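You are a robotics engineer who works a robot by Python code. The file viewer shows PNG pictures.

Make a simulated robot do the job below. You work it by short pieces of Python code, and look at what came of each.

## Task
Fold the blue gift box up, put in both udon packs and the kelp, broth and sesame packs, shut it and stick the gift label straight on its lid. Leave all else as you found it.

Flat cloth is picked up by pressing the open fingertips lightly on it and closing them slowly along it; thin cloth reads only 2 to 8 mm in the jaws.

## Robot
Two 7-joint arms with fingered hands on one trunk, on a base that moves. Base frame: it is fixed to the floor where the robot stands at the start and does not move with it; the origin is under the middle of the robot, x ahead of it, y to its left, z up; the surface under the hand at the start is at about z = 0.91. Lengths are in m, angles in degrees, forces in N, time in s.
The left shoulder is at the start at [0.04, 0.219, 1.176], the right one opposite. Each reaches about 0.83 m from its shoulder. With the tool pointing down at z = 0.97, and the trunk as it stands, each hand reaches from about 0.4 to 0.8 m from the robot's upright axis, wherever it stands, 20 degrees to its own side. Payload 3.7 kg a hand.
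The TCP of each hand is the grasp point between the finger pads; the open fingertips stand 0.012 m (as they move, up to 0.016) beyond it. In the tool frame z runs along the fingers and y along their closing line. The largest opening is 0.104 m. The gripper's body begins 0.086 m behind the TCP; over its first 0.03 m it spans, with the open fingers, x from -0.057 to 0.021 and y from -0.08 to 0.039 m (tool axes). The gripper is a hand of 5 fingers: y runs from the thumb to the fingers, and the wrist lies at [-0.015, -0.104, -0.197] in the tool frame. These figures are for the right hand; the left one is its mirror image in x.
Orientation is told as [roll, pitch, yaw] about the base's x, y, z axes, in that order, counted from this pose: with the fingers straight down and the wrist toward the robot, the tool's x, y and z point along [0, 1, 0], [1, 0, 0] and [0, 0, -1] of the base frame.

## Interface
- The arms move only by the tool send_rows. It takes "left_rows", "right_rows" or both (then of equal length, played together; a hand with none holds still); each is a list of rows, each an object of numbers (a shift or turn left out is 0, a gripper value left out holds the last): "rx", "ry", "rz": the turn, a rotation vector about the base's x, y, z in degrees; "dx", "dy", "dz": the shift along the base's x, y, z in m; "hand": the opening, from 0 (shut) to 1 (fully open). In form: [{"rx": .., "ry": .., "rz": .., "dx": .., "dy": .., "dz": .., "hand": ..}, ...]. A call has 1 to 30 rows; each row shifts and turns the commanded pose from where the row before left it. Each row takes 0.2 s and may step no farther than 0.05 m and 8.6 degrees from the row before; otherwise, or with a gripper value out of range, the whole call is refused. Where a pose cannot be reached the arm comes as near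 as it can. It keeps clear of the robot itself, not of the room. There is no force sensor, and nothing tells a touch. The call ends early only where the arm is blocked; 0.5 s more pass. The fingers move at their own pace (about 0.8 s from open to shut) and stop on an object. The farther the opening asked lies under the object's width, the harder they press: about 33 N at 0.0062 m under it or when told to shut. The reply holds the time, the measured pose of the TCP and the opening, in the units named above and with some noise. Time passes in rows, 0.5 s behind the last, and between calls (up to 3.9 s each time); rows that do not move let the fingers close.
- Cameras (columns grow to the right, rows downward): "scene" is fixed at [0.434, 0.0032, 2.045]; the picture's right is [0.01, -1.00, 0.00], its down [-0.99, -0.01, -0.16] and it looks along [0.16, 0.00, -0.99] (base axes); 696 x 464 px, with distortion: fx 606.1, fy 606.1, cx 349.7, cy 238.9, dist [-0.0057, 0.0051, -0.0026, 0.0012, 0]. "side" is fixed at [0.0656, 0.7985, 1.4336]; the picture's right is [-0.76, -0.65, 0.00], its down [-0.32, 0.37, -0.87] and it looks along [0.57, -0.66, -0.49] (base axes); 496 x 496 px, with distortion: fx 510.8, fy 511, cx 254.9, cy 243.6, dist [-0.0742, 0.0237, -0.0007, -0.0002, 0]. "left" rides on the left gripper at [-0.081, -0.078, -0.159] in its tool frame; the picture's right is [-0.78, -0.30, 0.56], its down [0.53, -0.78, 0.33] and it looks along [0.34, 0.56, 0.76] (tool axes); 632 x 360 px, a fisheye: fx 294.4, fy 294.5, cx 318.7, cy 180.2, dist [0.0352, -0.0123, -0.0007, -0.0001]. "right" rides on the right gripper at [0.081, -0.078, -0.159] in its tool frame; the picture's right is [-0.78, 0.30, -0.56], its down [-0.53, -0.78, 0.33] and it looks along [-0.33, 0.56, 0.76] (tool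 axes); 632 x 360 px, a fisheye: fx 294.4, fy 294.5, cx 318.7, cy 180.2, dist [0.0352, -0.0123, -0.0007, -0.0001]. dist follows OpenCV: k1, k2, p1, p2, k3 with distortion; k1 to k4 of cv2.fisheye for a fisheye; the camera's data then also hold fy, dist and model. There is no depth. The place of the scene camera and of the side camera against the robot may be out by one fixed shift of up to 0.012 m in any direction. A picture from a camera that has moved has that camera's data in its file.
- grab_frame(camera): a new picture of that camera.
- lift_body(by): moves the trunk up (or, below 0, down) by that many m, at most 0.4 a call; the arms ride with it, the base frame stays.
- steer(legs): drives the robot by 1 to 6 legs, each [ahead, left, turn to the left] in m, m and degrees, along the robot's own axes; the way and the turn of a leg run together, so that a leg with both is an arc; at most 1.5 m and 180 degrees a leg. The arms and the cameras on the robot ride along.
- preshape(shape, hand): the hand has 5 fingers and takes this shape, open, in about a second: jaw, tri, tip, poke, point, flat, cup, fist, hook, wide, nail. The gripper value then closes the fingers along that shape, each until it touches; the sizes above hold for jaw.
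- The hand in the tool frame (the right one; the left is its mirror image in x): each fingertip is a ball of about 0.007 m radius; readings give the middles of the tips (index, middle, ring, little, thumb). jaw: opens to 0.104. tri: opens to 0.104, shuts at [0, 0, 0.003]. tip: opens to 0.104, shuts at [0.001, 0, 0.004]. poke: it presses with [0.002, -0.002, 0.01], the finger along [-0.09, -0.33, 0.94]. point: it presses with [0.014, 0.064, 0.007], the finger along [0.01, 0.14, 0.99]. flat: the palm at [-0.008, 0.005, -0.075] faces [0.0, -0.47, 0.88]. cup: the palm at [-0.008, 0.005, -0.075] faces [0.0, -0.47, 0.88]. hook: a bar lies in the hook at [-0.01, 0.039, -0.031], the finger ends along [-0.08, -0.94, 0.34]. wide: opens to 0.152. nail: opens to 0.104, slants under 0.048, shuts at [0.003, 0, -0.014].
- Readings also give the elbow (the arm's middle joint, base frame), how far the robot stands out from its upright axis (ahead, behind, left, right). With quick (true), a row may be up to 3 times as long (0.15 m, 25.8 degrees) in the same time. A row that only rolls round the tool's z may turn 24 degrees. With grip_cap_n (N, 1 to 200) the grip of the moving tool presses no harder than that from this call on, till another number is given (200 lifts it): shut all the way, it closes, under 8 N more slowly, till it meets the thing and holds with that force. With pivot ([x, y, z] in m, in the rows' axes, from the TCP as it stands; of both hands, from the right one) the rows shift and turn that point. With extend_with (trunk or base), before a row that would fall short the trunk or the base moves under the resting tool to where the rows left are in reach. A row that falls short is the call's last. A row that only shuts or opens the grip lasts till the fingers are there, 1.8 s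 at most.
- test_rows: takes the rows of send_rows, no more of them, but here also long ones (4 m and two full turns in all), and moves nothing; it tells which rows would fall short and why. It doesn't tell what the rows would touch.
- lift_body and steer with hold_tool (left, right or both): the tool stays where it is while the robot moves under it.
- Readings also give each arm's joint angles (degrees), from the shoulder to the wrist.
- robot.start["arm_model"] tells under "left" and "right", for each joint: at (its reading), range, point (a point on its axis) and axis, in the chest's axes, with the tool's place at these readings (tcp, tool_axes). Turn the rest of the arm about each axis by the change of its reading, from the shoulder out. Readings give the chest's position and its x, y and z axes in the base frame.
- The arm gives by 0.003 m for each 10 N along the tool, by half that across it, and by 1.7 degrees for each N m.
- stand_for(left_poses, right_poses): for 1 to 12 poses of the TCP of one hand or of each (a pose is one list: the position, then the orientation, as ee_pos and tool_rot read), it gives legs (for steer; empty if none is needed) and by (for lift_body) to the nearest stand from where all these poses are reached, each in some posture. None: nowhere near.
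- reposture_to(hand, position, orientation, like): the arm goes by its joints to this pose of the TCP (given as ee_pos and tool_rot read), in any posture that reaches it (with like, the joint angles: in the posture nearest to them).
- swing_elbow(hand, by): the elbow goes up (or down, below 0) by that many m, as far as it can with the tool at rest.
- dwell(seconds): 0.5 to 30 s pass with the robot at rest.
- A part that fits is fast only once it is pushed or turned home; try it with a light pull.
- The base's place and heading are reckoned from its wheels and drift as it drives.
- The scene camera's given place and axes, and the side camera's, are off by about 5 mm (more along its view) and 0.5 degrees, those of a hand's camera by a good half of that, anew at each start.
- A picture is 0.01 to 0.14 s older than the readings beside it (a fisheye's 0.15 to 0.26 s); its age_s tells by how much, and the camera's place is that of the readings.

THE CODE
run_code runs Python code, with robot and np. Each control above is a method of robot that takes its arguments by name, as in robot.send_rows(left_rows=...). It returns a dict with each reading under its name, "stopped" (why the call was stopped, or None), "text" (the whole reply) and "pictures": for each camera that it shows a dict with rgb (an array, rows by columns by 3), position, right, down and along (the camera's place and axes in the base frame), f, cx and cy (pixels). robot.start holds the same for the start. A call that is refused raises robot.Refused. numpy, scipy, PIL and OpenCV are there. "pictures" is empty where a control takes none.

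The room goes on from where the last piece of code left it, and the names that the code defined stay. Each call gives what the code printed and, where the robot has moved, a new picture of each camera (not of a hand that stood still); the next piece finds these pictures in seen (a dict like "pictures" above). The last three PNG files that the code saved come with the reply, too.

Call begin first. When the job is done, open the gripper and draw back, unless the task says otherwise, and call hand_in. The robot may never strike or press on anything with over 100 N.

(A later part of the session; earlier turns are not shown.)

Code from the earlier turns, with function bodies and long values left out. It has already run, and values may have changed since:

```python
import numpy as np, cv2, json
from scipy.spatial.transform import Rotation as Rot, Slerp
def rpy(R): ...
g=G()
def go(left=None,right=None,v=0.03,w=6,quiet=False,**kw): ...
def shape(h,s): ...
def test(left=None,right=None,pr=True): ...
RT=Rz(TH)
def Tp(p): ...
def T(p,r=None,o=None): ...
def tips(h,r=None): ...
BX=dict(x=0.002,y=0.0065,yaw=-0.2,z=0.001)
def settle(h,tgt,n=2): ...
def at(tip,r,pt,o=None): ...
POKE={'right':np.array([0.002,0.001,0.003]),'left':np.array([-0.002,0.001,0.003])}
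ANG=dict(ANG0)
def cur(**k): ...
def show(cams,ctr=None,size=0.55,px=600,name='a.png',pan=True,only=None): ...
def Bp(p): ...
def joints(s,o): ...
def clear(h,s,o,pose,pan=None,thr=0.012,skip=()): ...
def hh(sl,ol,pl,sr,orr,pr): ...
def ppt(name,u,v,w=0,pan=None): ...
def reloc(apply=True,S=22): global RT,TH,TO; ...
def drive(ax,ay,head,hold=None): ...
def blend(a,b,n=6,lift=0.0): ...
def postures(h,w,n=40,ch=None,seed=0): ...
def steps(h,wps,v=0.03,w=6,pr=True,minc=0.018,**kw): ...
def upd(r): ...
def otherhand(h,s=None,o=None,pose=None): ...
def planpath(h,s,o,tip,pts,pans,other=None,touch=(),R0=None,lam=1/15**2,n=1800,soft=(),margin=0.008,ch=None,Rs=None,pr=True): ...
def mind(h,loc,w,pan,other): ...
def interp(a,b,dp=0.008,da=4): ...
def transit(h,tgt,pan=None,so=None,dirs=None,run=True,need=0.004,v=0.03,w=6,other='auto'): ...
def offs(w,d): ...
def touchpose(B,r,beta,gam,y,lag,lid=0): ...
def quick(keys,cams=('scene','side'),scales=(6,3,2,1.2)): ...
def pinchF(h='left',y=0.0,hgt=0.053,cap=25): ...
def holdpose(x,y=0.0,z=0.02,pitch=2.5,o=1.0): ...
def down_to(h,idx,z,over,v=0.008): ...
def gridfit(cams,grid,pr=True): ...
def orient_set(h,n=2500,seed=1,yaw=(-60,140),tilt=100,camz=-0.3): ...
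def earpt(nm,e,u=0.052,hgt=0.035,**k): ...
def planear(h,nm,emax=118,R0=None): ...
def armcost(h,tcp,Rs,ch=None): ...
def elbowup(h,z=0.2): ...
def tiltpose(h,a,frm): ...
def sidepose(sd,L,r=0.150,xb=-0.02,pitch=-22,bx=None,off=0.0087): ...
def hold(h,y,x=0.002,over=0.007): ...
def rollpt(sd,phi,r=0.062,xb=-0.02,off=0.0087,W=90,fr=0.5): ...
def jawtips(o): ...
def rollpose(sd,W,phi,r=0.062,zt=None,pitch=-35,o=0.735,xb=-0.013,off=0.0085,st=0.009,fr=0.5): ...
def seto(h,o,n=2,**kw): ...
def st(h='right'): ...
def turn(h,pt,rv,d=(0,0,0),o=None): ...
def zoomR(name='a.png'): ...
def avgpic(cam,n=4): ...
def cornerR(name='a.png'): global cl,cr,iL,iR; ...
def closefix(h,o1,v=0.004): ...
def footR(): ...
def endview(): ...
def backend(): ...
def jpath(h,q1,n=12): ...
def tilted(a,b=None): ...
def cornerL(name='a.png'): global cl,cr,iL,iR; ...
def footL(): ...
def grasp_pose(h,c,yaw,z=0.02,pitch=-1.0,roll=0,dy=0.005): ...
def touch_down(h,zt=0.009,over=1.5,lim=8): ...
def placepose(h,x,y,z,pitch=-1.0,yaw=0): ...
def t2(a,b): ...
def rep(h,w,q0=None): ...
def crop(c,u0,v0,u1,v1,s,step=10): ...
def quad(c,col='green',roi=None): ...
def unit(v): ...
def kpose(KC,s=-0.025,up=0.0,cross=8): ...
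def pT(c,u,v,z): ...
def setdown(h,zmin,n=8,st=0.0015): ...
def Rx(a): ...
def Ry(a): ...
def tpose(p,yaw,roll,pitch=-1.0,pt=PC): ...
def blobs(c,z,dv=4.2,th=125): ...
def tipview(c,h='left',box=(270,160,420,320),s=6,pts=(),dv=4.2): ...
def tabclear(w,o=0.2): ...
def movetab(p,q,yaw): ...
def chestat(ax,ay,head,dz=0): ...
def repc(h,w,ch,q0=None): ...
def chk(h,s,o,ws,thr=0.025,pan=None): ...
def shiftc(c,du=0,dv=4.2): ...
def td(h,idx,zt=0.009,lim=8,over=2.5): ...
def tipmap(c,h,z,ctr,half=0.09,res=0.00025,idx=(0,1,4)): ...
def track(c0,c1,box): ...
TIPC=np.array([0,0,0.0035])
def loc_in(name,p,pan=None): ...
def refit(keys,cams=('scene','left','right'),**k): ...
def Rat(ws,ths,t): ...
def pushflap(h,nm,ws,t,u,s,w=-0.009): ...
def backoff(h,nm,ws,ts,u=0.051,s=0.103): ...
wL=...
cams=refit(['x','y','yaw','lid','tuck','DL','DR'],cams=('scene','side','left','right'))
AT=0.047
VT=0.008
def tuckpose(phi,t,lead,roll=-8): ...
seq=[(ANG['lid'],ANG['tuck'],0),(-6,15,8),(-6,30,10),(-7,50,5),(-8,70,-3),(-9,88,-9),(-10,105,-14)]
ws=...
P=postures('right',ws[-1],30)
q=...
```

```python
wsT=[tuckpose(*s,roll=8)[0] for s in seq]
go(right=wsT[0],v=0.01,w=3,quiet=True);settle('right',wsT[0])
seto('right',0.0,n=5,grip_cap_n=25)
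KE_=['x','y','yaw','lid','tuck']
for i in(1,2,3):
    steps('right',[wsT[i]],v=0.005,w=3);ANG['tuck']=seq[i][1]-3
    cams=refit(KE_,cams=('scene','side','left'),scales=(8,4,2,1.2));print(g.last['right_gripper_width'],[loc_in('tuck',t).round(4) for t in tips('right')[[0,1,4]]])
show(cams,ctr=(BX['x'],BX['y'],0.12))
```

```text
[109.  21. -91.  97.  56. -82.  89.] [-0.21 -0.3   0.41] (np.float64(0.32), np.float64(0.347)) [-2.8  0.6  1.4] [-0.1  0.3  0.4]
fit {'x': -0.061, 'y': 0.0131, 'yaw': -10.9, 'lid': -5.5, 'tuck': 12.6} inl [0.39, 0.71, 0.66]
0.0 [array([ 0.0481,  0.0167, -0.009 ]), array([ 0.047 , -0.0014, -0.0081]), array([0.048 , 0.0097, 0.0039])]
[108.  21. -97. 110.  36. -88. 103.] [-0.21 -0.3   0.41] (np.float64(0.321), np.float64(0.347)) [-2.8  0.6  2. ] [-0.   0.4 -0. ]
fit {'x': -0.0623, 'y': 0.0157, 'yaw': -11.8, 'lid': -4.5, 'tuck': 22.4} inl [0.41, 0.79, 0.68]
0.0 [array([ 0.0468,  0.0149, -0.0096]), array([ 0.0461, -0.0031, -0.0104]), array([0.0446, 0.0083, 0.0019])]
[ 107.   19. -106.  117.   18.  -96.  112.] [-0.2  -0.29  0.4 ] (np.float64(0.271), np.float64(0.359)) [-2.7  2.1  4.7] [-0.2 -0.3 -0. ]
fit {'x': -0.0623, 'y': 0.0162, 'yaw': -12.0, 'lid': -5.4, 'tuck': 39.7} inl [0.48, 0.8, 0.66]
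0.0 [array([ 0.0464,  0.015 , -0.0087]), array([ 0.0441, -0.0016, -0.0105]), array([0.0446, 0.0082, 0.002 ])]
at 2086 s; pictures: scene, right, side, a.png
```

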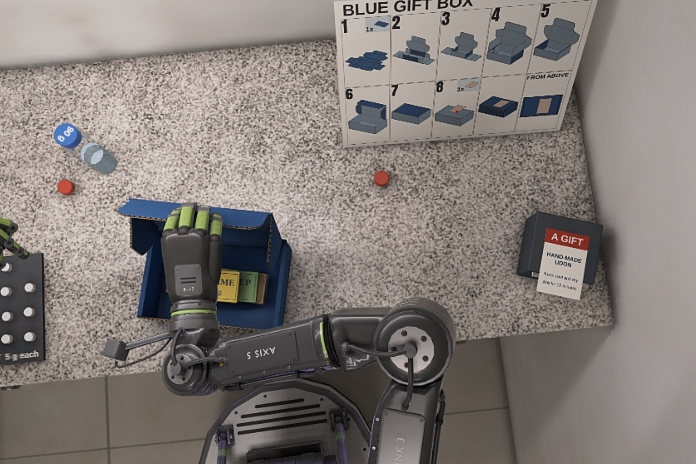

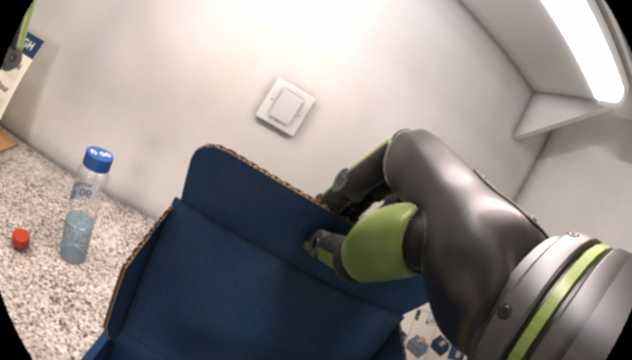

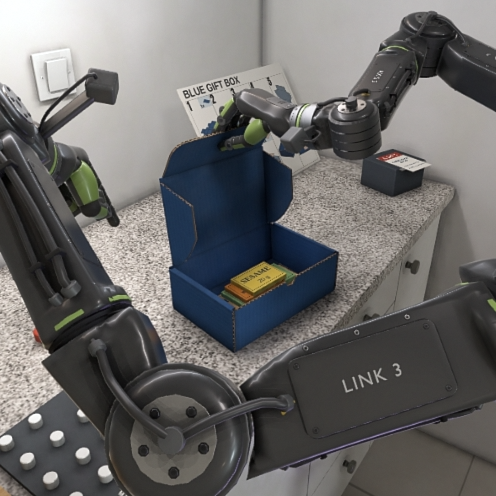

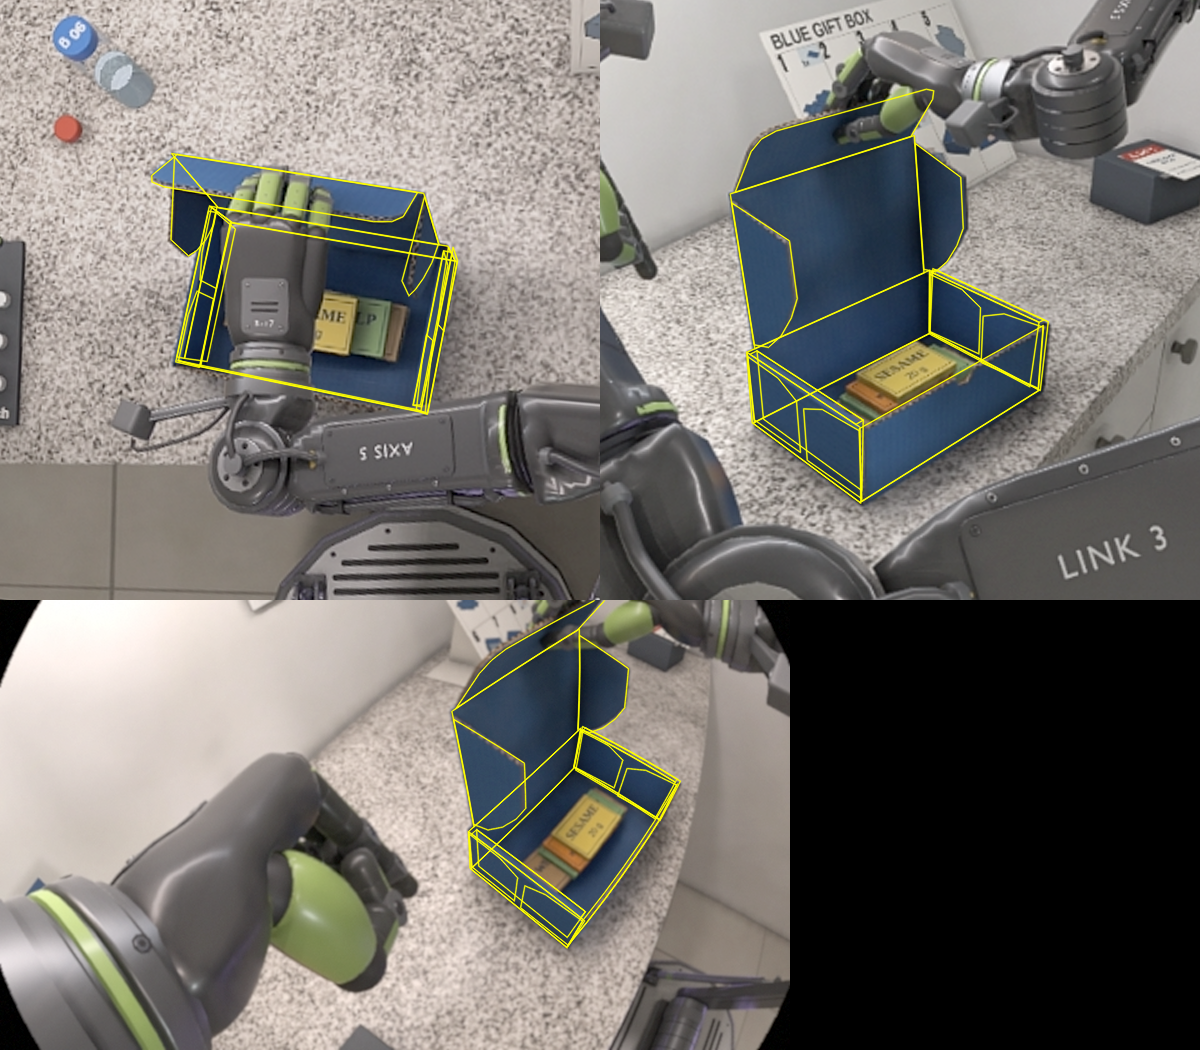

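```python
for i in(4,5):
    steps('right',[wsT[i]],v=0.005,w=3,**({'grip_cap_n':14} if i==5 else {}));ANG['tuck']=seq[i][1]-8
    cams=refit(KE_,cams=('scene','side','left'),scales=(8,4,2,1.2));print(g.last['right_gripper_width'],[loc_in('tuck',t).round(4) for t in tips('right')[[0,1,4]]])
show(cams,ctr=(BX['x'],BX['y'],0.12))
```

```text
[ 105.   16. -114.  118.    4. -104.  117.] [-0.19 -0.27  0.38] (np.float64(0.214), np.float64(0.378)) [-2.8  2.   3.2] [-0.1 -0.1 -0.3]
fit {'x': -0.0607, 'y': 0.0169, 'yaw': -13.4, 'lid': -7.6, 'tuck': 66.4} inl [0.56, 0.83, 0.65]
0.0 [array([ 0.0453,  0.0134, -0.008 ]), array([ 0.0418, -0.0017, -0.0097]), array([0.0451, 0.0079, 0.0027])]
[  98.   12. -121.  115.  -12. -111.  119.] [-0.18 -0.26  0.35] (np.float64(0.157), np.float64(0.393)) [-1.2  2.6  1.9] [-0.1  0.1 -0.5]
fit {'x': -0.0616, 'y': 0.0177, 'yaw': -13.5, 'lid': -9.8, 'tuck': 85.9} inl [0.52, 0.79, 0.61]
0.0 [array([ 0.044 ,  0.0155, -0.0062]), array([ 0.0401, -0.0015, -0.0077]), array([0.0451, 0.0078, 0.0063])]
at 2089 s; pictures: scene, right, side, a.png
```

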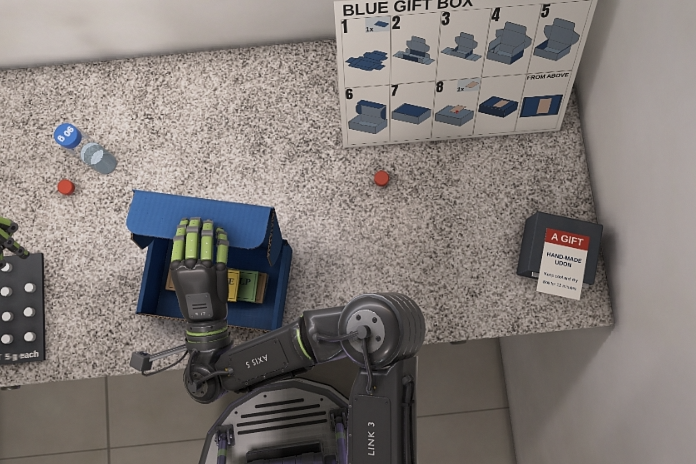

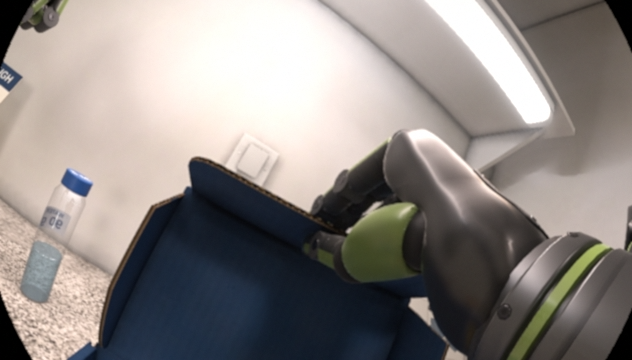

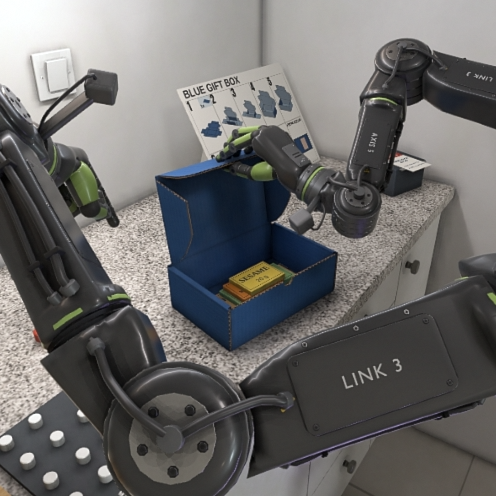

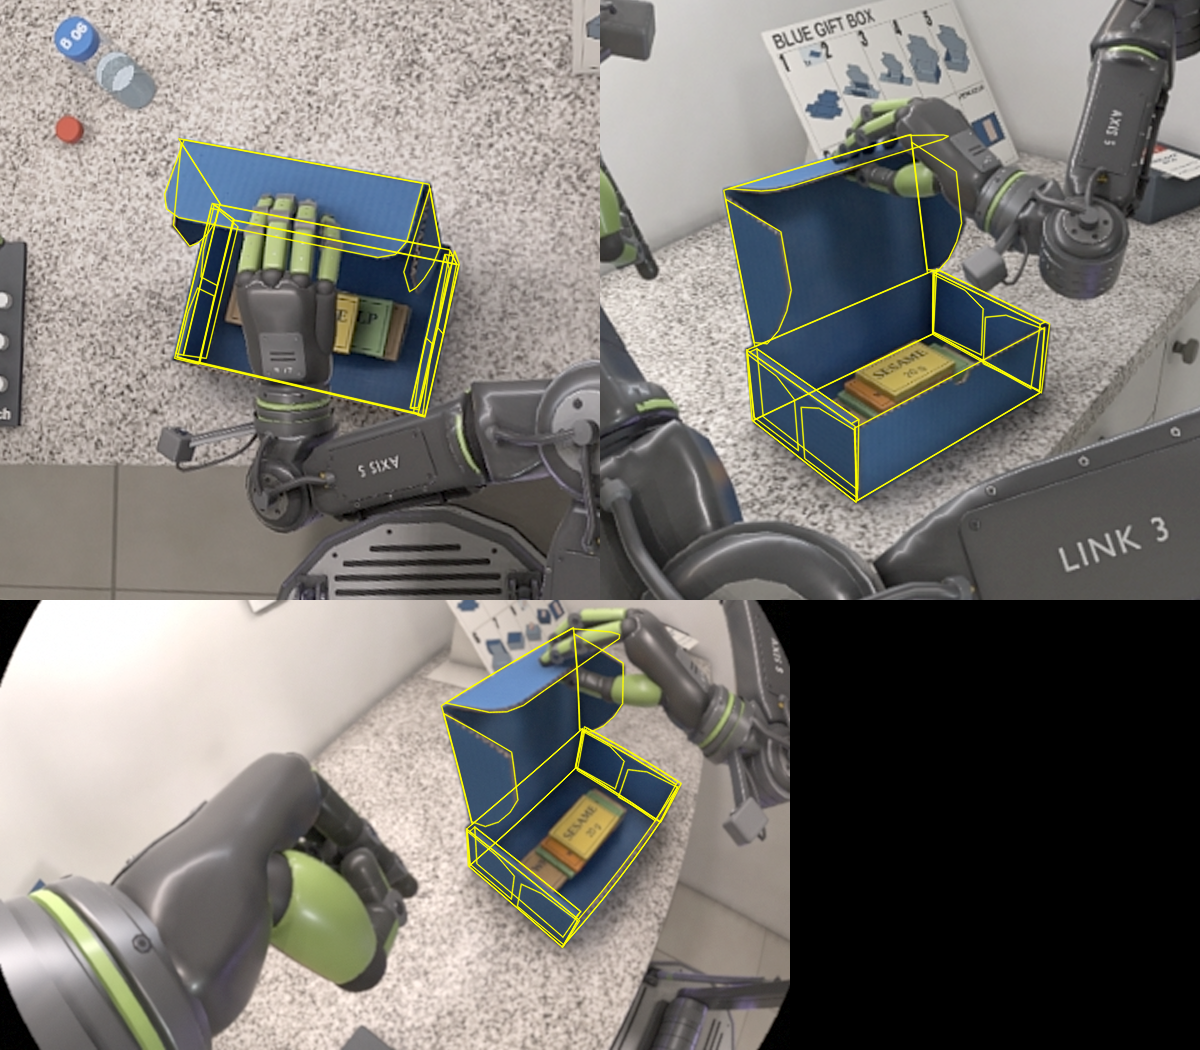

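```python
w=blend(wsT[5],wsT[6],5)[3]
steps('right',[w],v=0.005,w=3);ANG['tuck']=98
cams=refit(KE_,cams=('scene','side','left'),scales=(8,4,2,1.2))
steps('right',[wsT[5],wsT[4]],v=0.006,w=4,pr=False)
seto('right',0.35,n=3,grip_cap_n=200)
p,R=g.cmd['right'];go(right=(p-R@[0,0,0.055],R,None),v=0.012,quiet=True)
ANG['tuck']=66;cams=refit(KE_+['DL','DR'],cams=('scene','side','left'));show(cams,ctr=(BX['x'],BX['y'],0.12))
print(g.last['right_joint angles'])
```

```text
[  92.   12. -123.  110.  -26. -114.  117.] [-0.18 -0.25  0.32] (np.float64(0.112), np.float64(0.399)) [-1.   0.7  2.4] [-0.2  0.  -0.5]
fit {'x': -0.0614, 'y': 0.0176, 'yaw': -13.6, 'lid': -11.0, 'tuck': 101.7} inl [0.52, 0.8, 0.71]
fit {'x': -0.0606, 'y': 0.0166, 'yaw': -14.1, 'lid': -7.6, 'tuck': 67.5, 'DL': 93.9, 'DR': 94.0} inl [0.56, 0.85, 0.67]
[96.3, 17.4, -102.3, 126.7, -2.3, -113.4, 105.1]
at 2095 s; pictures: scene, right, side, a.png
```

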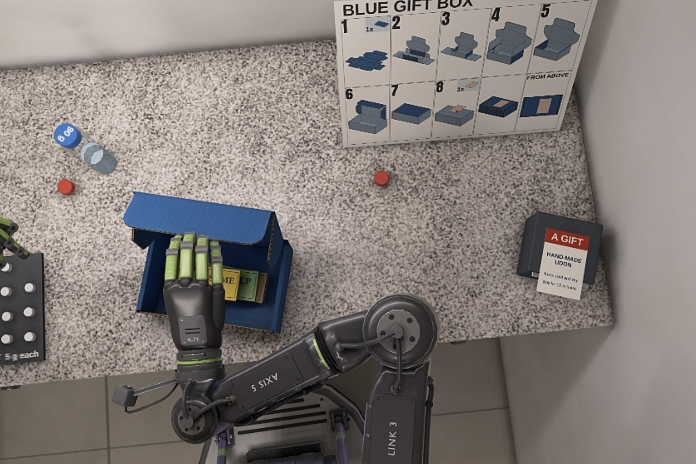

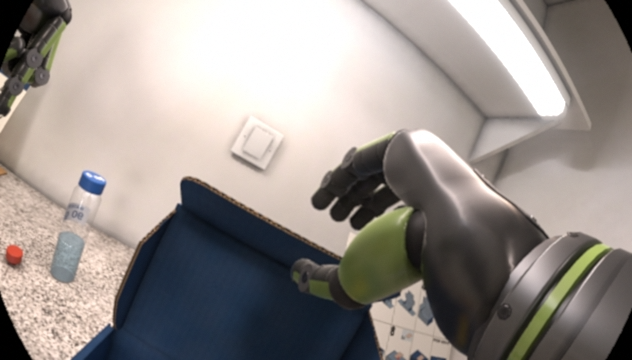

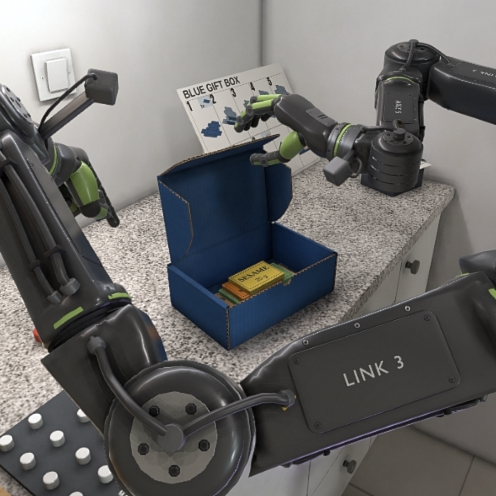

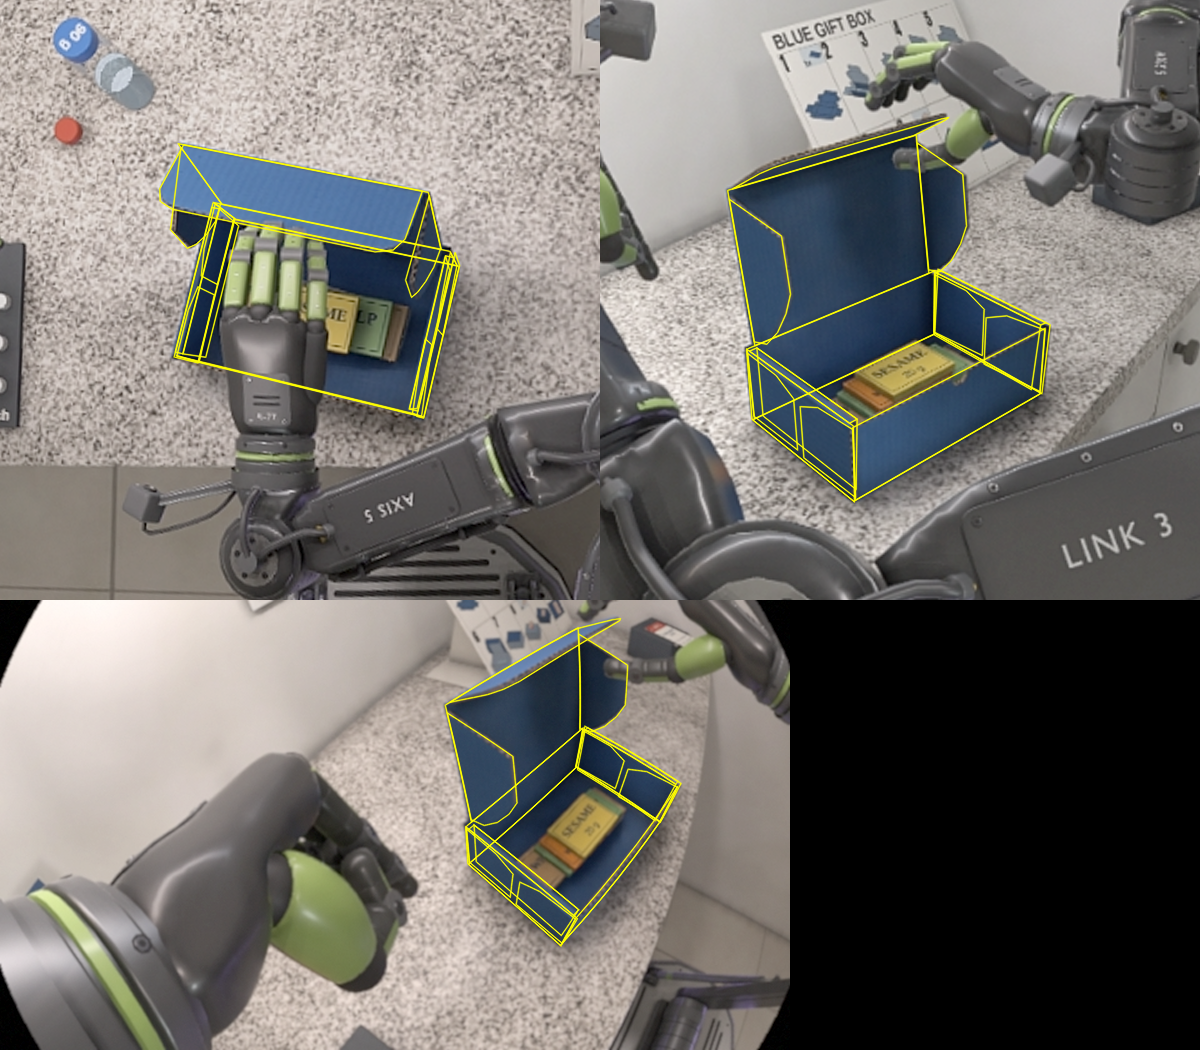

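```python
steps('right',[T([-0.05,-0.05,0.32],[10,-30,0],None),T([-0.05,-0.17,0.34],[10,-5,5],None)])
steps('left',[at(POKE['left'],[-20,0,-20],[-0.06,0.28,0.30])],pr=False)
drive(-0.555,0.105,-10);print(Tp(g.last['left_ee_pos']),Tp(g.last['right_ee_pos']))
reloc()
cams=refit(KE_+['DL','DR','F','B'],cams=('scene','side','left','right'));show(cams,ctr=(BX['x'],BX['y'],0.12))
```

```text
[102.  38. -77. 128.  43. -91.  89.] [-0.24 -0.39  0.38] (np.float64(0.307), np.float64(0.261)) [-1.3  0.9 -0.3] [-0.2  0.2 -0.6]
[105.  54. -69. 109.  81. -87.  56.] [-0.3  -0.45  0.38] (np.float64(0.319), np.float64(0.195)) [-0.7  1.4 -2. ] [-0.3  0.3 -0.2]
axis (array([-0.5549,  0.0989]), np.float64(-9.91132896250073)) {'left': array([-0.2359,  0.5156,  0.2812]), 'right': array([-0.4045, -0.3964,  0.3793])}
[-0.0178  0.2716  0.3039] [-0.1066 -0.1707  0.3386]
reloc n 341 inl 242 shift mm [ 1.2952 -0.4053] deg -0.26863206854877103 spread [0.1769 0.2865]
fit {'x': -0.0641, 'y': 0.017, 'yaw': -13.9, 'lid': 2.2, 'tuck': 63.9, 'DL': 96.9, 'DR': 91.6, 'F': 94.5, 'B': 81.7} inl [0.59, 0.86, 0.69, 0.61]
at 2102 s; pictures: scene, right, left, side, a.png
```

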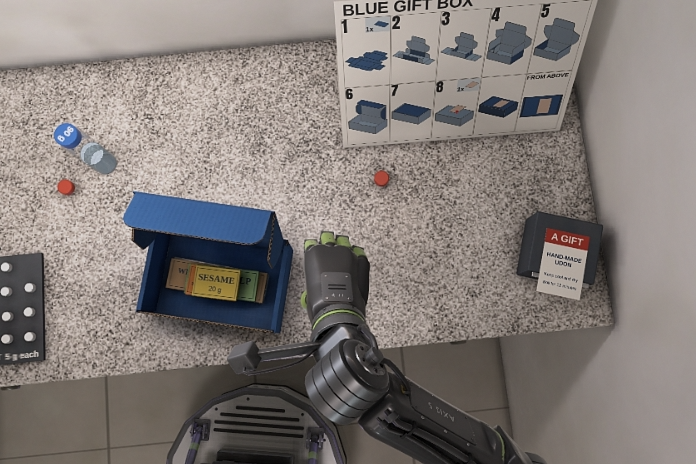

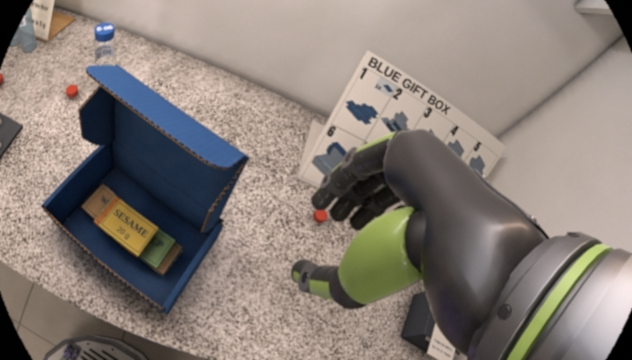

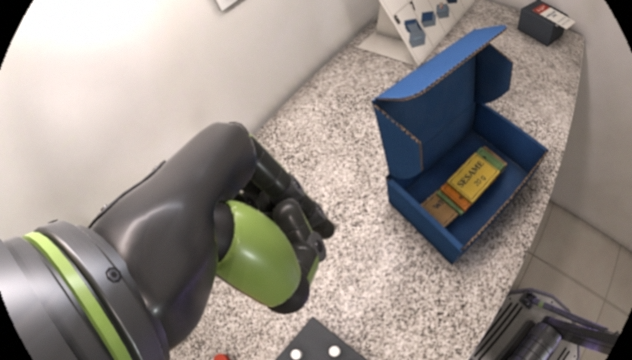

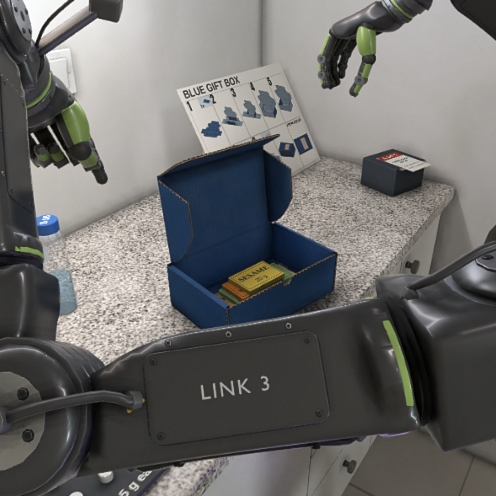

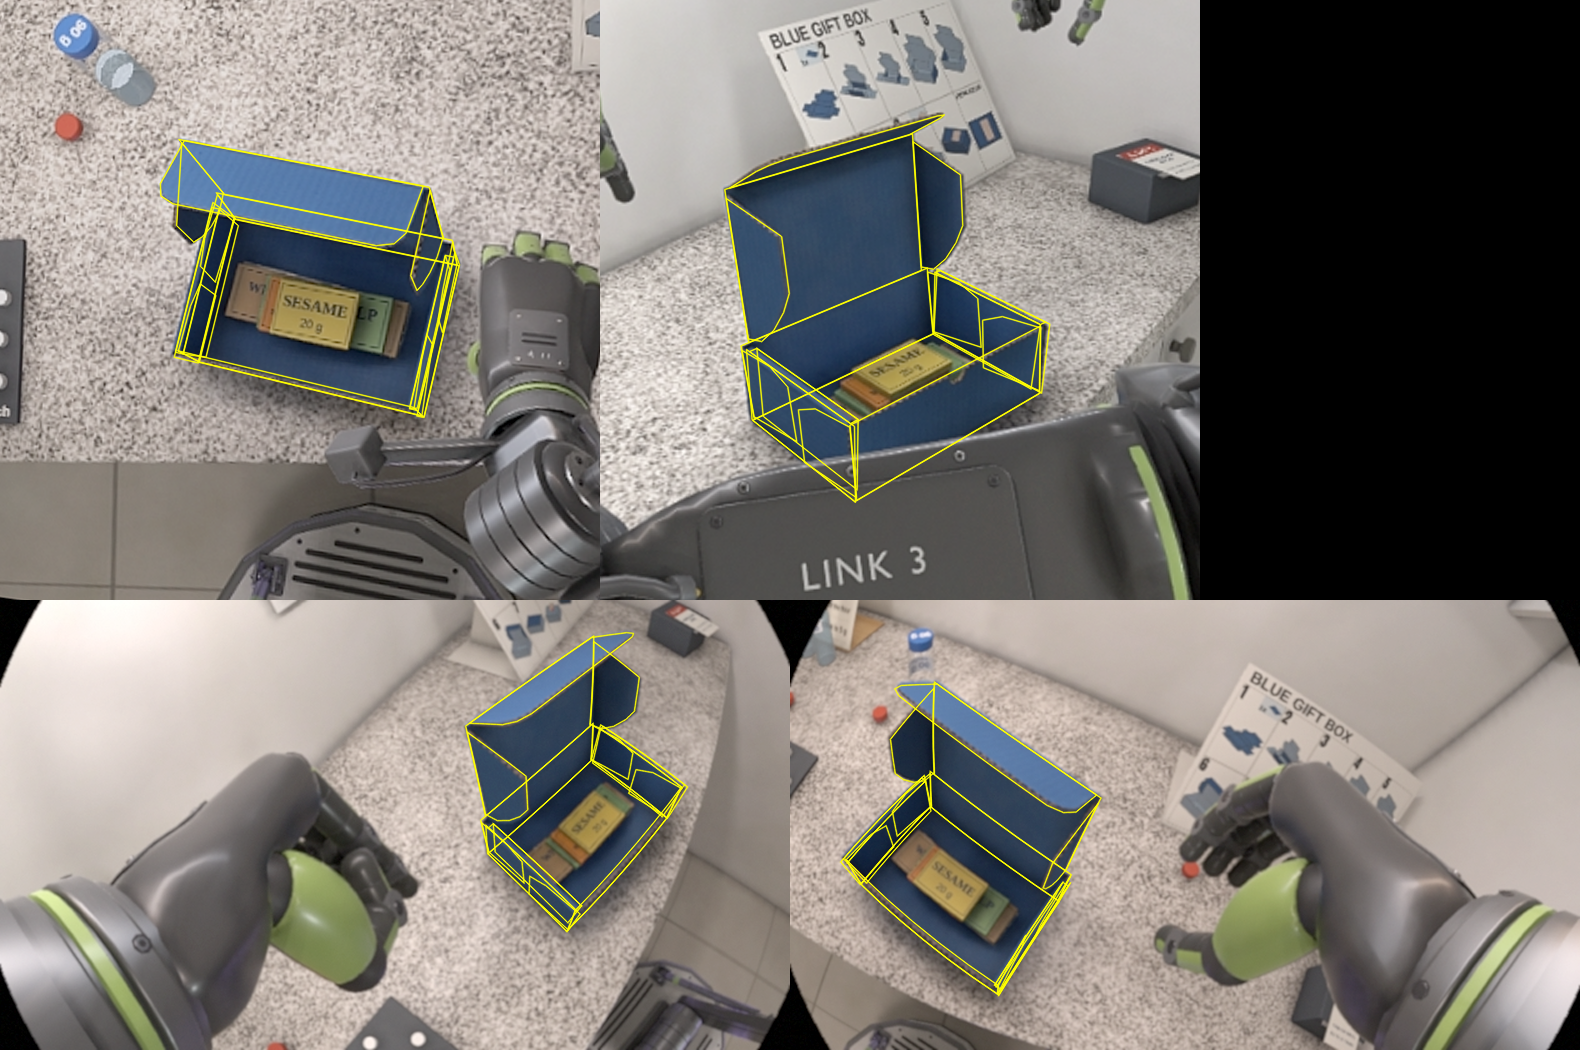

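```python
ANG.update(F=91,B=86.5);cams=refit(KE_+['DL','DR'],cams=('scene','side','left','right'))
def wt(s,o):
    J=joints(s,o);f=(np.array(J[0][2],float)+np.array(J[1][2],float))/2;t=np.array(J[4][2],float);f[0]=0;t[0]=0;return f,t
def lidpan(phi,t,B=90.5): return cur(B=B,lid=phi+90-B,tuck=t)
def fpose(phi,t,a2,pitch,o,gap=0.0,s='wide',y=0.0,B=90.5):
    pan=lidpan(phi,t,B);p=ppt('lid',0.149-a2,y,-0.009-gap,pan)
    w=tpose(p,BX['yaw'],0,pitch=pitch,pt=wt(s,o)[0]);return (w[0],w[1],o),pan
phi0=ANG['lid']+ANG['B']-90;print(phi0)
PA=[(phi0,66,0.02,10,0.75,0.012,86.5),(phi0,66,0.02,10,0.75,0,86.5),(10,66,0.02,10,0.75,0,90.5),(25,66,0.02,10,0.75,0,90.5),(40,66,0.02,8,0.75,0,90.5),(54,66,0.02,5,0.75,0,90.5),
    (20,66,0.02,15,0.95,0.006,90.5),(20,66,0.058,20,0.95,0.006,90.5),(40,66,0.058,10,0.85,0,90.5),(56,66,0.058,-3,0.75,0,90.5)]
q=None
for phi,t,a2,pi,o,gap,B in PA:
    w,pan=fpose(phi,t,a2,pi,o,gap,B=B);r=repc('right',w,None,q);q=r[0];print(round(phi),a2,r[0],r[1],r[3],clear('right','wide',o,w,pan,0.012))
```

```text
fit {'x': -0.0596, 'y': 0.0159, 'yaw': -13.8, 'lid': -3.2, 'tuck': 64.7, 'DL': 95.7, 'DR': 92.0} inl [0.56, 0.85, 0.71, 0.57]
-6.676465878752069
-7 0.02 [ 99.  12. -83.  76.  72. -90.  67.] 0.0002 [-0.255 -0.222  0.373] {'lid': 'idx2:8 idx3:10 lit3:12', 'tuck': 'th1:7 th2:8 idx2:8'}
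-7 0.02 [ 99.  13. -83.  80.  72. -91.  69.] 0.0 [-0.257 -0.226  0.374] {'lid': 'idx2:-3 idx3:-2 lit3:-0', 'tuck': 'idx2:-3 idx3:-1 lit3:-0'}
10 0.02 [100.  15. -82.  90.  73. -95.  77.] 0.0 [-0.262 -0.238  0.376] {'lid': 'idx3:0 mid3:1 ring3:3', 'tuck': 'idx2:3 idx3:4 lit3:6'}
25 0.02 [ 99.  17. -82.  98.  73. -97.  83.] 0.0 [-0.264 -0.245  0.373] {'lid': 'idx3:1 mid3:1 ring3:4', 'tuck': 'idx3:8 idx2:8 lit3:11'}
40 0.02 [ 98.  17. -83. 107.  71. -98.  91.] 0.0 [-0.264 -0.249  0.366] {'lid': 'mid3:1 idx3:1 ring3:4', 'tuck': 'idx3:11 idx2:12'}
54 0.02 [ 96.  17. -86. 114.  66. -99.  98.] 0.0 [-0.263 -0.249  0.356] {'lid': 'mid3:0 idx3:1 ring3:4'}
20 0.02 [ 99.  16. -81.  93.  78. -98.  80.] 0.0 [-0.262 -0.241  0.374] {'lid': 'idx3:7 mid3:7 ring3:9'}
20 0.058 [ 96.  15. -82.  87.  79. -96.  75.] 0.0 [-0.258 -0.236  0.356] {'lid': 'mid3:7 idx3:7 ring3:9', 'tuck': 'th2:11'}
40 0.058 [ 95.  18. -86. 103.  69. -94.  88.] 0.0 [-0.263 -0.25   0.35 ] {'lid': 'mid3:1 idx3:1 ring3:4'}
56 0.058 [ 94.  17. -93. 115.  54. -95. 101.] 0.0 [-0.262 -0.249  0.342] {'lid': 'mid3:1 idx3:1 ring3:4', 'tuck': 'th3:8'}
at 2102 s; pictures: none, as the robot has not moved
```

```python
shape('right','wide');seto('right',0.75,grip_cap_n=200)
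print(np.array(g.last['right_fingertips']),wt('wide',0.75))
w0=fpose(phi0,66,0.018,16,0.75,0.014,B=86.5)[0]
transit('right',w0,so=('wide',0.75),need=0.008,v=0.02)
wa=[fpose(*a,B=b)[0] for a,b in[((phi0,66,0.018,16,0.75,0),86.5),((2,66,0.018,14,0.75,0),90.5),((12,66,0.018,12,0.75,0),90.5),((23,66,0.018,10,0.75,0),90.5),((34,66,0.018,9,0.75,0),90.5)]]
go(right=wa[:3],v=0.006,w=3,quiet=True)
ANG.update(B=90.5,lid=10);cams=refit(['x','y','yaw','lid','tuck'],cams=('scene','side','left'))
if BX['x']>-0.075:
    go(right=wa[3:],v=0.006,w=3,quiet=True)
    ANG.update(lid=32);cams=refit(['x','y','yaw','lid','tuck','DL','DR'],cams=('scene','side','left','right'))
print(loc_in('lid',tips('right')[0]).round(4));show(cams,ctr=(BX['x'],BX['y'],0.10),size=0.45)
```

```text
[[ 0.0061  0.0633 -0.0003]
 [-0.0111  0.0642  0.0013]
 [-0.0279  0.0634 -0.0016]
 [-0.0437  0.0596 -0.0209]
 [-0.0004 -0.064  -0.0015]] (array([ 0.    ,  0.0636, -0.0002]), array([ 0.    , -0.065 , -0.0018]))
transit right (0, 0, 0) (0, 0, 0.04) arm [0.313 0.438] [101.   9. -83.  67.  78. -92.  61.]
fit {'x': -0.0636, 'y': 0.0161, 'yaw': -13.6, 'lid': 8.7, 'tuck': 65.1} inl [0.44, 0.88, 0.76]
fit {'x': -0.0642, 'y': 0.0166, 'yaw': -14.4, 'lid': 30.7, 'tuck': 64.7, 'DL': 94.4, 'DR': 93.8} inl [0.53, 0.91, 0.88, 0.73]
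[ 0.1281  0.0062 -0.0092]
at 2116 s; pictures: scene, right, side, a.png
```

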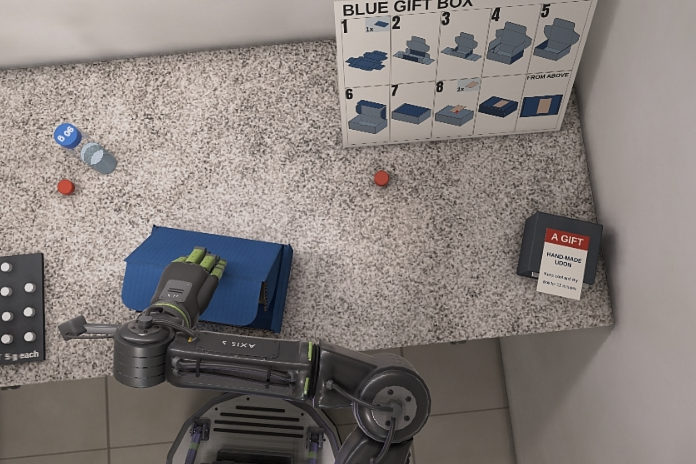

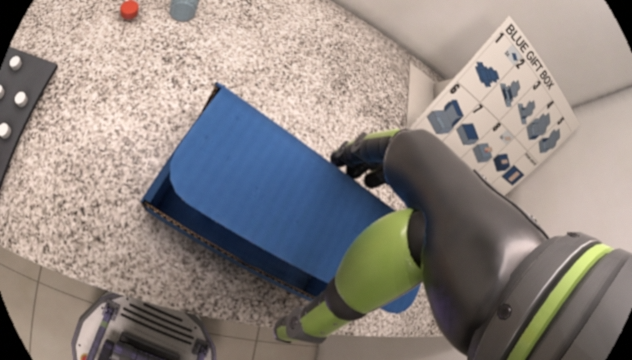

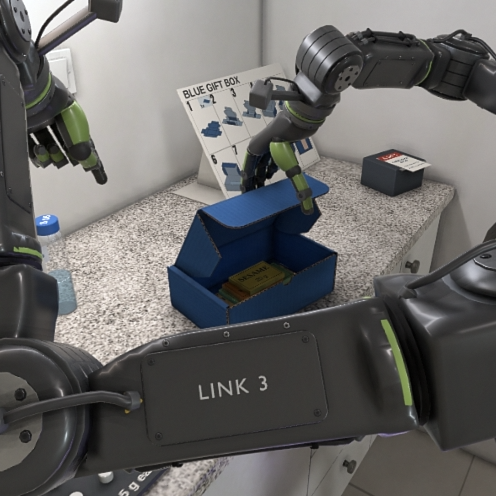

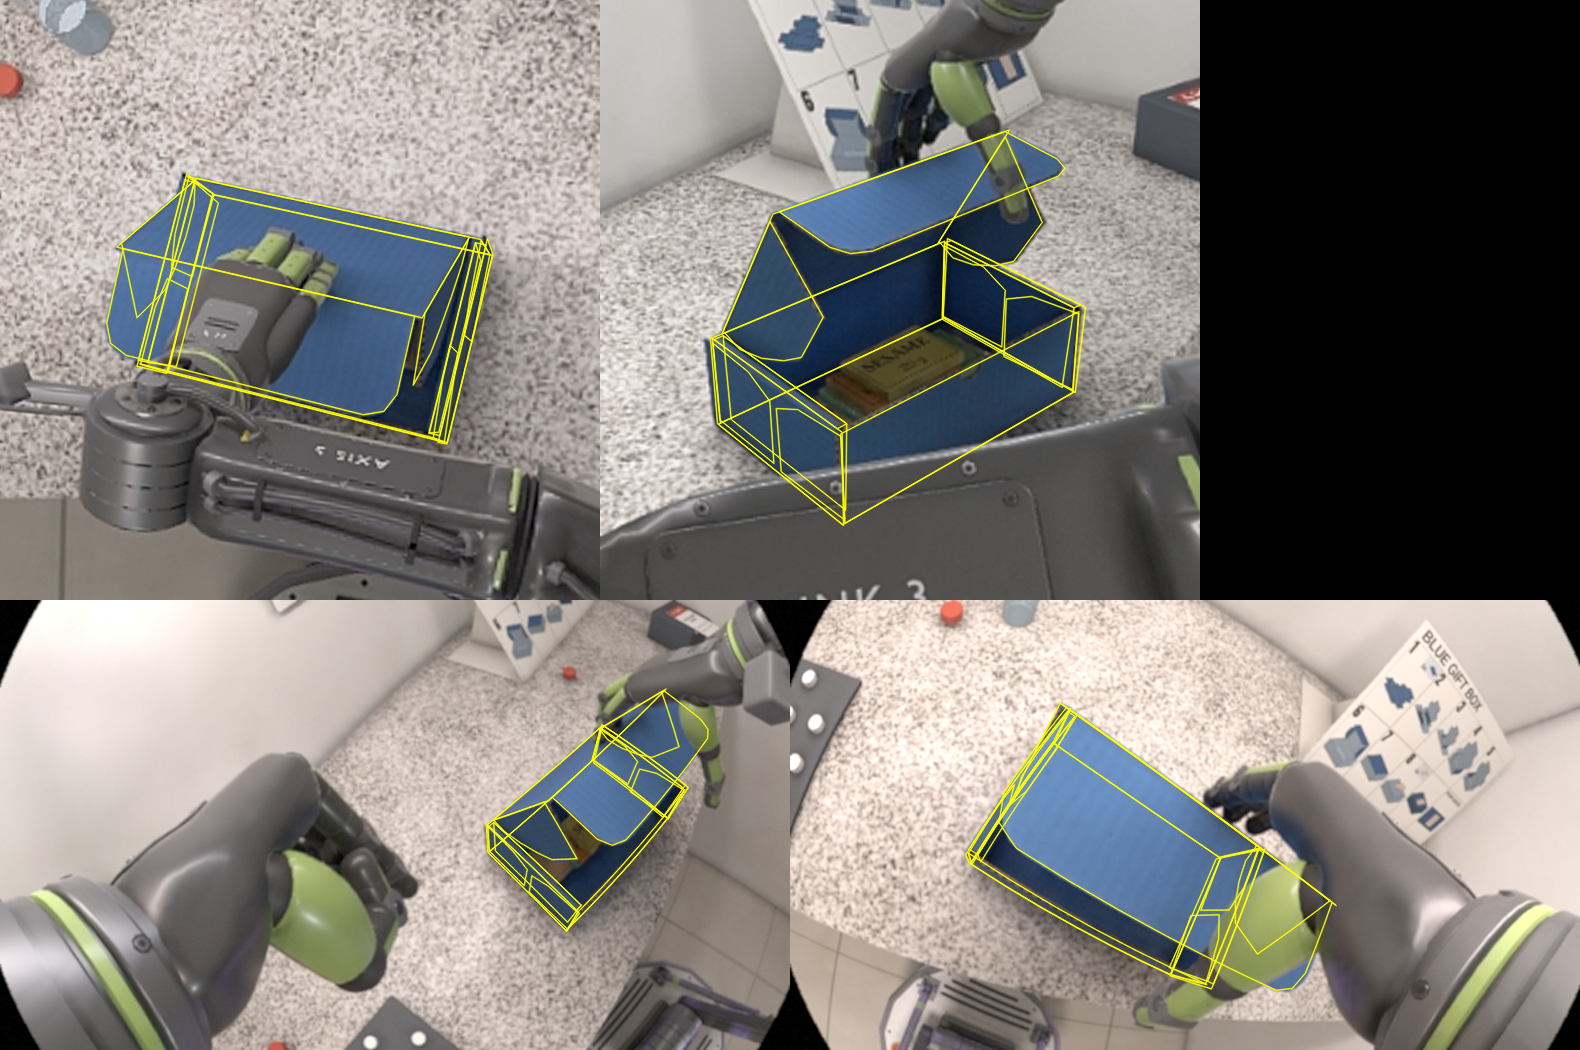

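```python
wa=[fpose(*a)[0] for a in[(44,66,0.021,7,0.75,0),(54,66,0.021,5,0.75,0)]]
go(right=wa,v=0.006,w=3,quiet=True)
ANG.update(lid=52);cams=refit(['x','y','yaw','B','lid','tuck','DL','DR'],cams=('scene','side','left','right'))
CAML=np.array([-0.081,-0.078,-0.159]);CRT=np.array([-0.78,-0.30,0.56]);CDN=np.array([0.53,-0.78,0.33]);CAL=np.array([0.34,0.56,0.76])
def viewposes(C,tgt,s='poke',o=1.0,n=3000,ur=(380,540),vr=(70,250),need=0.03):
    Rs=orient_set('left',n);out=[];d=unit(np.array(tgt)-C);R0=RT.T@g.cmd['left'][1]
    for R in Rs:
        v=R.T@d;th=np.arccos(v@CAL);k=294*th/max(1e-6,np.hypot(v@CRT,v@CDN));u=319+k*(v@CRT);vv=180+k*(v@CDN)
        if not(ur[0]<u<ur[1] and vr[0]<vv<vr[1]): continue
        w=T(np.array(C)-R@CAML,R,None)
        if clear('left',s,o,w,cur(),need): continue
        r=repc('left',w,None)
        if r[1]>0.001 or r[3][2]<0.18 or r[6]: continue
        out.append((np.degrees(Rot.from_matrix(R@R0.T).magnitude()),w,r,round(u),round(vv)))
    return sorted(out,key=lambda t:t[0])
V=viewposes(Bp([-0.085,0.30,0.15]),Bp([-0.06,0.1,0.09]))
for a,w,r,u,v in V[:6]: print(round(a),Tp(w[0]).round(3),rpy(RT.T@w[1]).round(0),r[0],r[3],u,v)
```

```text
fit {'x': -0.0613, 'y': 0.0167, 'yaw': -14.0, 'B': 92.9, 'lid': 50.0, 'tuck': 63.1, 'DL': 95.7, 'DR': 90.9} inl [0.59, 0.99, 0.96, 0.93]
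code250:8: RuntimeWarning: invalid value encountered in arccos
  v=R.T@d;th=np.arccos(v@CAL);k=294*th/max(1e-6,np.hypot(v@CRT,v@CDN));u=319+k*(v@CRT);vv=180+k*(v@CDN)
107 [-0.234  0.242  0.088] [-148.   81.  -96.] [ 23.  68. -38. 105. 128. -84.  80.] [-0.363  0.584  0.205] 538 70
109 [-0.231  0.234  0.092] [-152.   80.  -98.] [ 22.  68. -37. 106. 129. -82.  81.] [-0.365  0.584  0.204] 528 75
113 [-0.233  0.234  0.096] [ 177.   82. -127.] [ 24.  69. -38. 107. 129. -83.  87.] [-0.364  0.586  0.21 ] 540 87
117 [-0.232  0.228  0.104] [ 160.   80. -142.] [ 24.  69. -38. 108. 131. -82.  92.] [-0.364  0.587  0.212] 535 94
120 [-0.169  0.175  0.081] [-138.   83.  -57.] [ 15.  65. -31. 116. 114. -55. 106.] [-0.378  0.58   0.185] 440 184
123 [-0.218  0.213  0.094] [105.  80. 173.] [ 25.  70. -38. 113. 124. -76. 107.] [-0.363  0.588  0.215] 532 155
at 2119 s; pictures: scene, right, side
```

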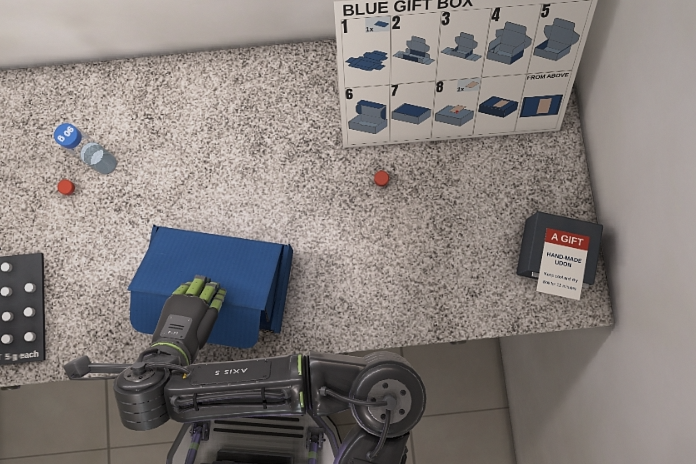

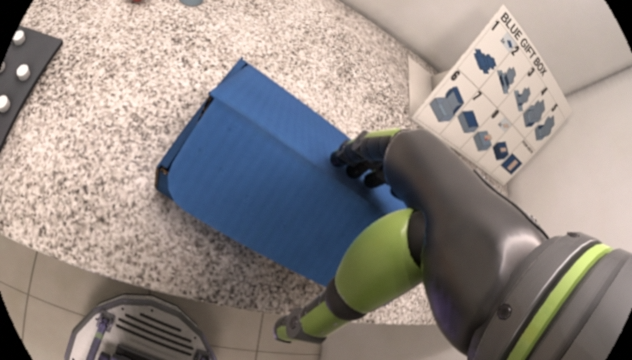

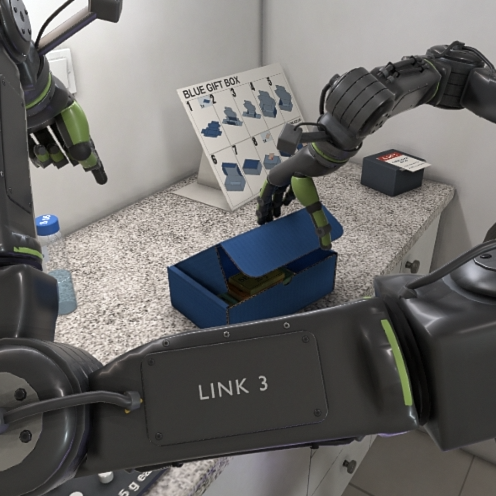

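```python
ANG['lid']+=ANG['B']-90.5;ANG['B']=90.5;cams=refit(['x','y','yaw','lid','tuck'],cams=('scene','side','left','right'))
V=viewposes(Bp([-0.085,0.27,0.21]),Bp([-0.06,0.08,0.09]),ur=(370,560),vr=(40,250),n=6000)
for a,w,r,u,v in V[:6]: print(round(a),Tp(w[0]).round(3),rpy(RT.T@w[1]).round(0),r[0],r[3],u,v,hh('poke',1.0,w,'wide',0.75,fpose(60,100,0.058,-25,0.45)[0]))
```

```text
fit {'x': -0.0646, 'y': 0.0178, 'yaw': -14.0, 'lid': 52.5, 'tuck': 63.3} inl [0.58, 1.0, 0.94, 0.9]
74 [-0.197  0.235  0.067] [-63.  58. -23.] [ 26.  65. -35. 108. 111. -78.  62.] [-0.352  0.575  0.198] 471 68 (146, 'th2', 'cam')
74 [-0.189  0.216  0.071] [-71.  54. -28.] [ 23.  63. -32. 108. 112. -73.  60.] [-0.356  0.571  0.185] 440 83 (137, 'th2', 'cam')
75 [-0.191  0.225  0.068] [-65.  57. -22.] [ 24.  65. -34. 109. 110. -74.  64.] [-0.356  0.576  0.195] 462 84 (141, 'th1', 'cam')
79 [-0.197  0.229  0.07 ] [-61.  61. -15.] [ 26.  67. -35. 111. 110. -75.  71.] [-0.357  0.58   0.204] 480 87 (138, 'th1', 'cam')
79 [-0.195  0.229  0.069] [-59.  61. -12.] [ 26.  67. -35. 112. 108. -74.  72.] [-0.357  0.581  0.205] 484 95 (139, 'th1', 'cam')
80 [-0.198  0.234  0.069] [-55.  63.  -9.] [ 27.  68. -36. 112. 108. -76.  74.] [-0.356  0.582  0.209] 494 92 (140, 'th1', 'cam')
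at 2119 s; pictures: none, as the robot has not moved
```

```python
w=at(POKE['left'],[-32,10,-35],[-0.06,0.235,0.11]);print(clear('left','poke',1.0,w,cur(),0.03),repc('left',w,None),hh('poke',1.0,w,'wide',0.75,fpose(60,100,0.058,-25,0.45)[0]))
transit('left',w,so=('poke',1.0),need=0.015,v=0.02)
wb=[fpose(*a)[0] for a in[(40,64,0.021,8,0.75,0),(26,64,0.021,12,0.75,0),(14,64,0.021,15,0.75,0.004)]]
go(right=wb,v=0.008,w=3,quiet=True)
ANG.update(lid=20);cams=refit(['x','y','yaw','lid','tuck'],cams=('scene','side','left','right'));show(cams,ctr=(BX['x'],BX['y'],0.10),size=0.45)
```

```text
{} (array([ 46.,  54., -33.,  98.,  91., -79.,  17.]), 0.0, 'E', array([-0.286,  0.53 ,  0.194]), 'W', array([-0.053,  0.377,  0.287]), {}) (152, 'cam', 'cam')
transit left (0, 0, 0) (0, 0, 0) arm [0.139 0.956] [ 45.  54. -32.  98.  91. -79.  18.]
fit {'x': -0.0638, 'y': 0.0185, 'yaw': -14.3, 'lid': 24.0, 'tuck': 60.0} inl [0.33, 0.6, 0.41, 0.56]
at 2127 s; pictures: scene, right, left, side, a.png
```

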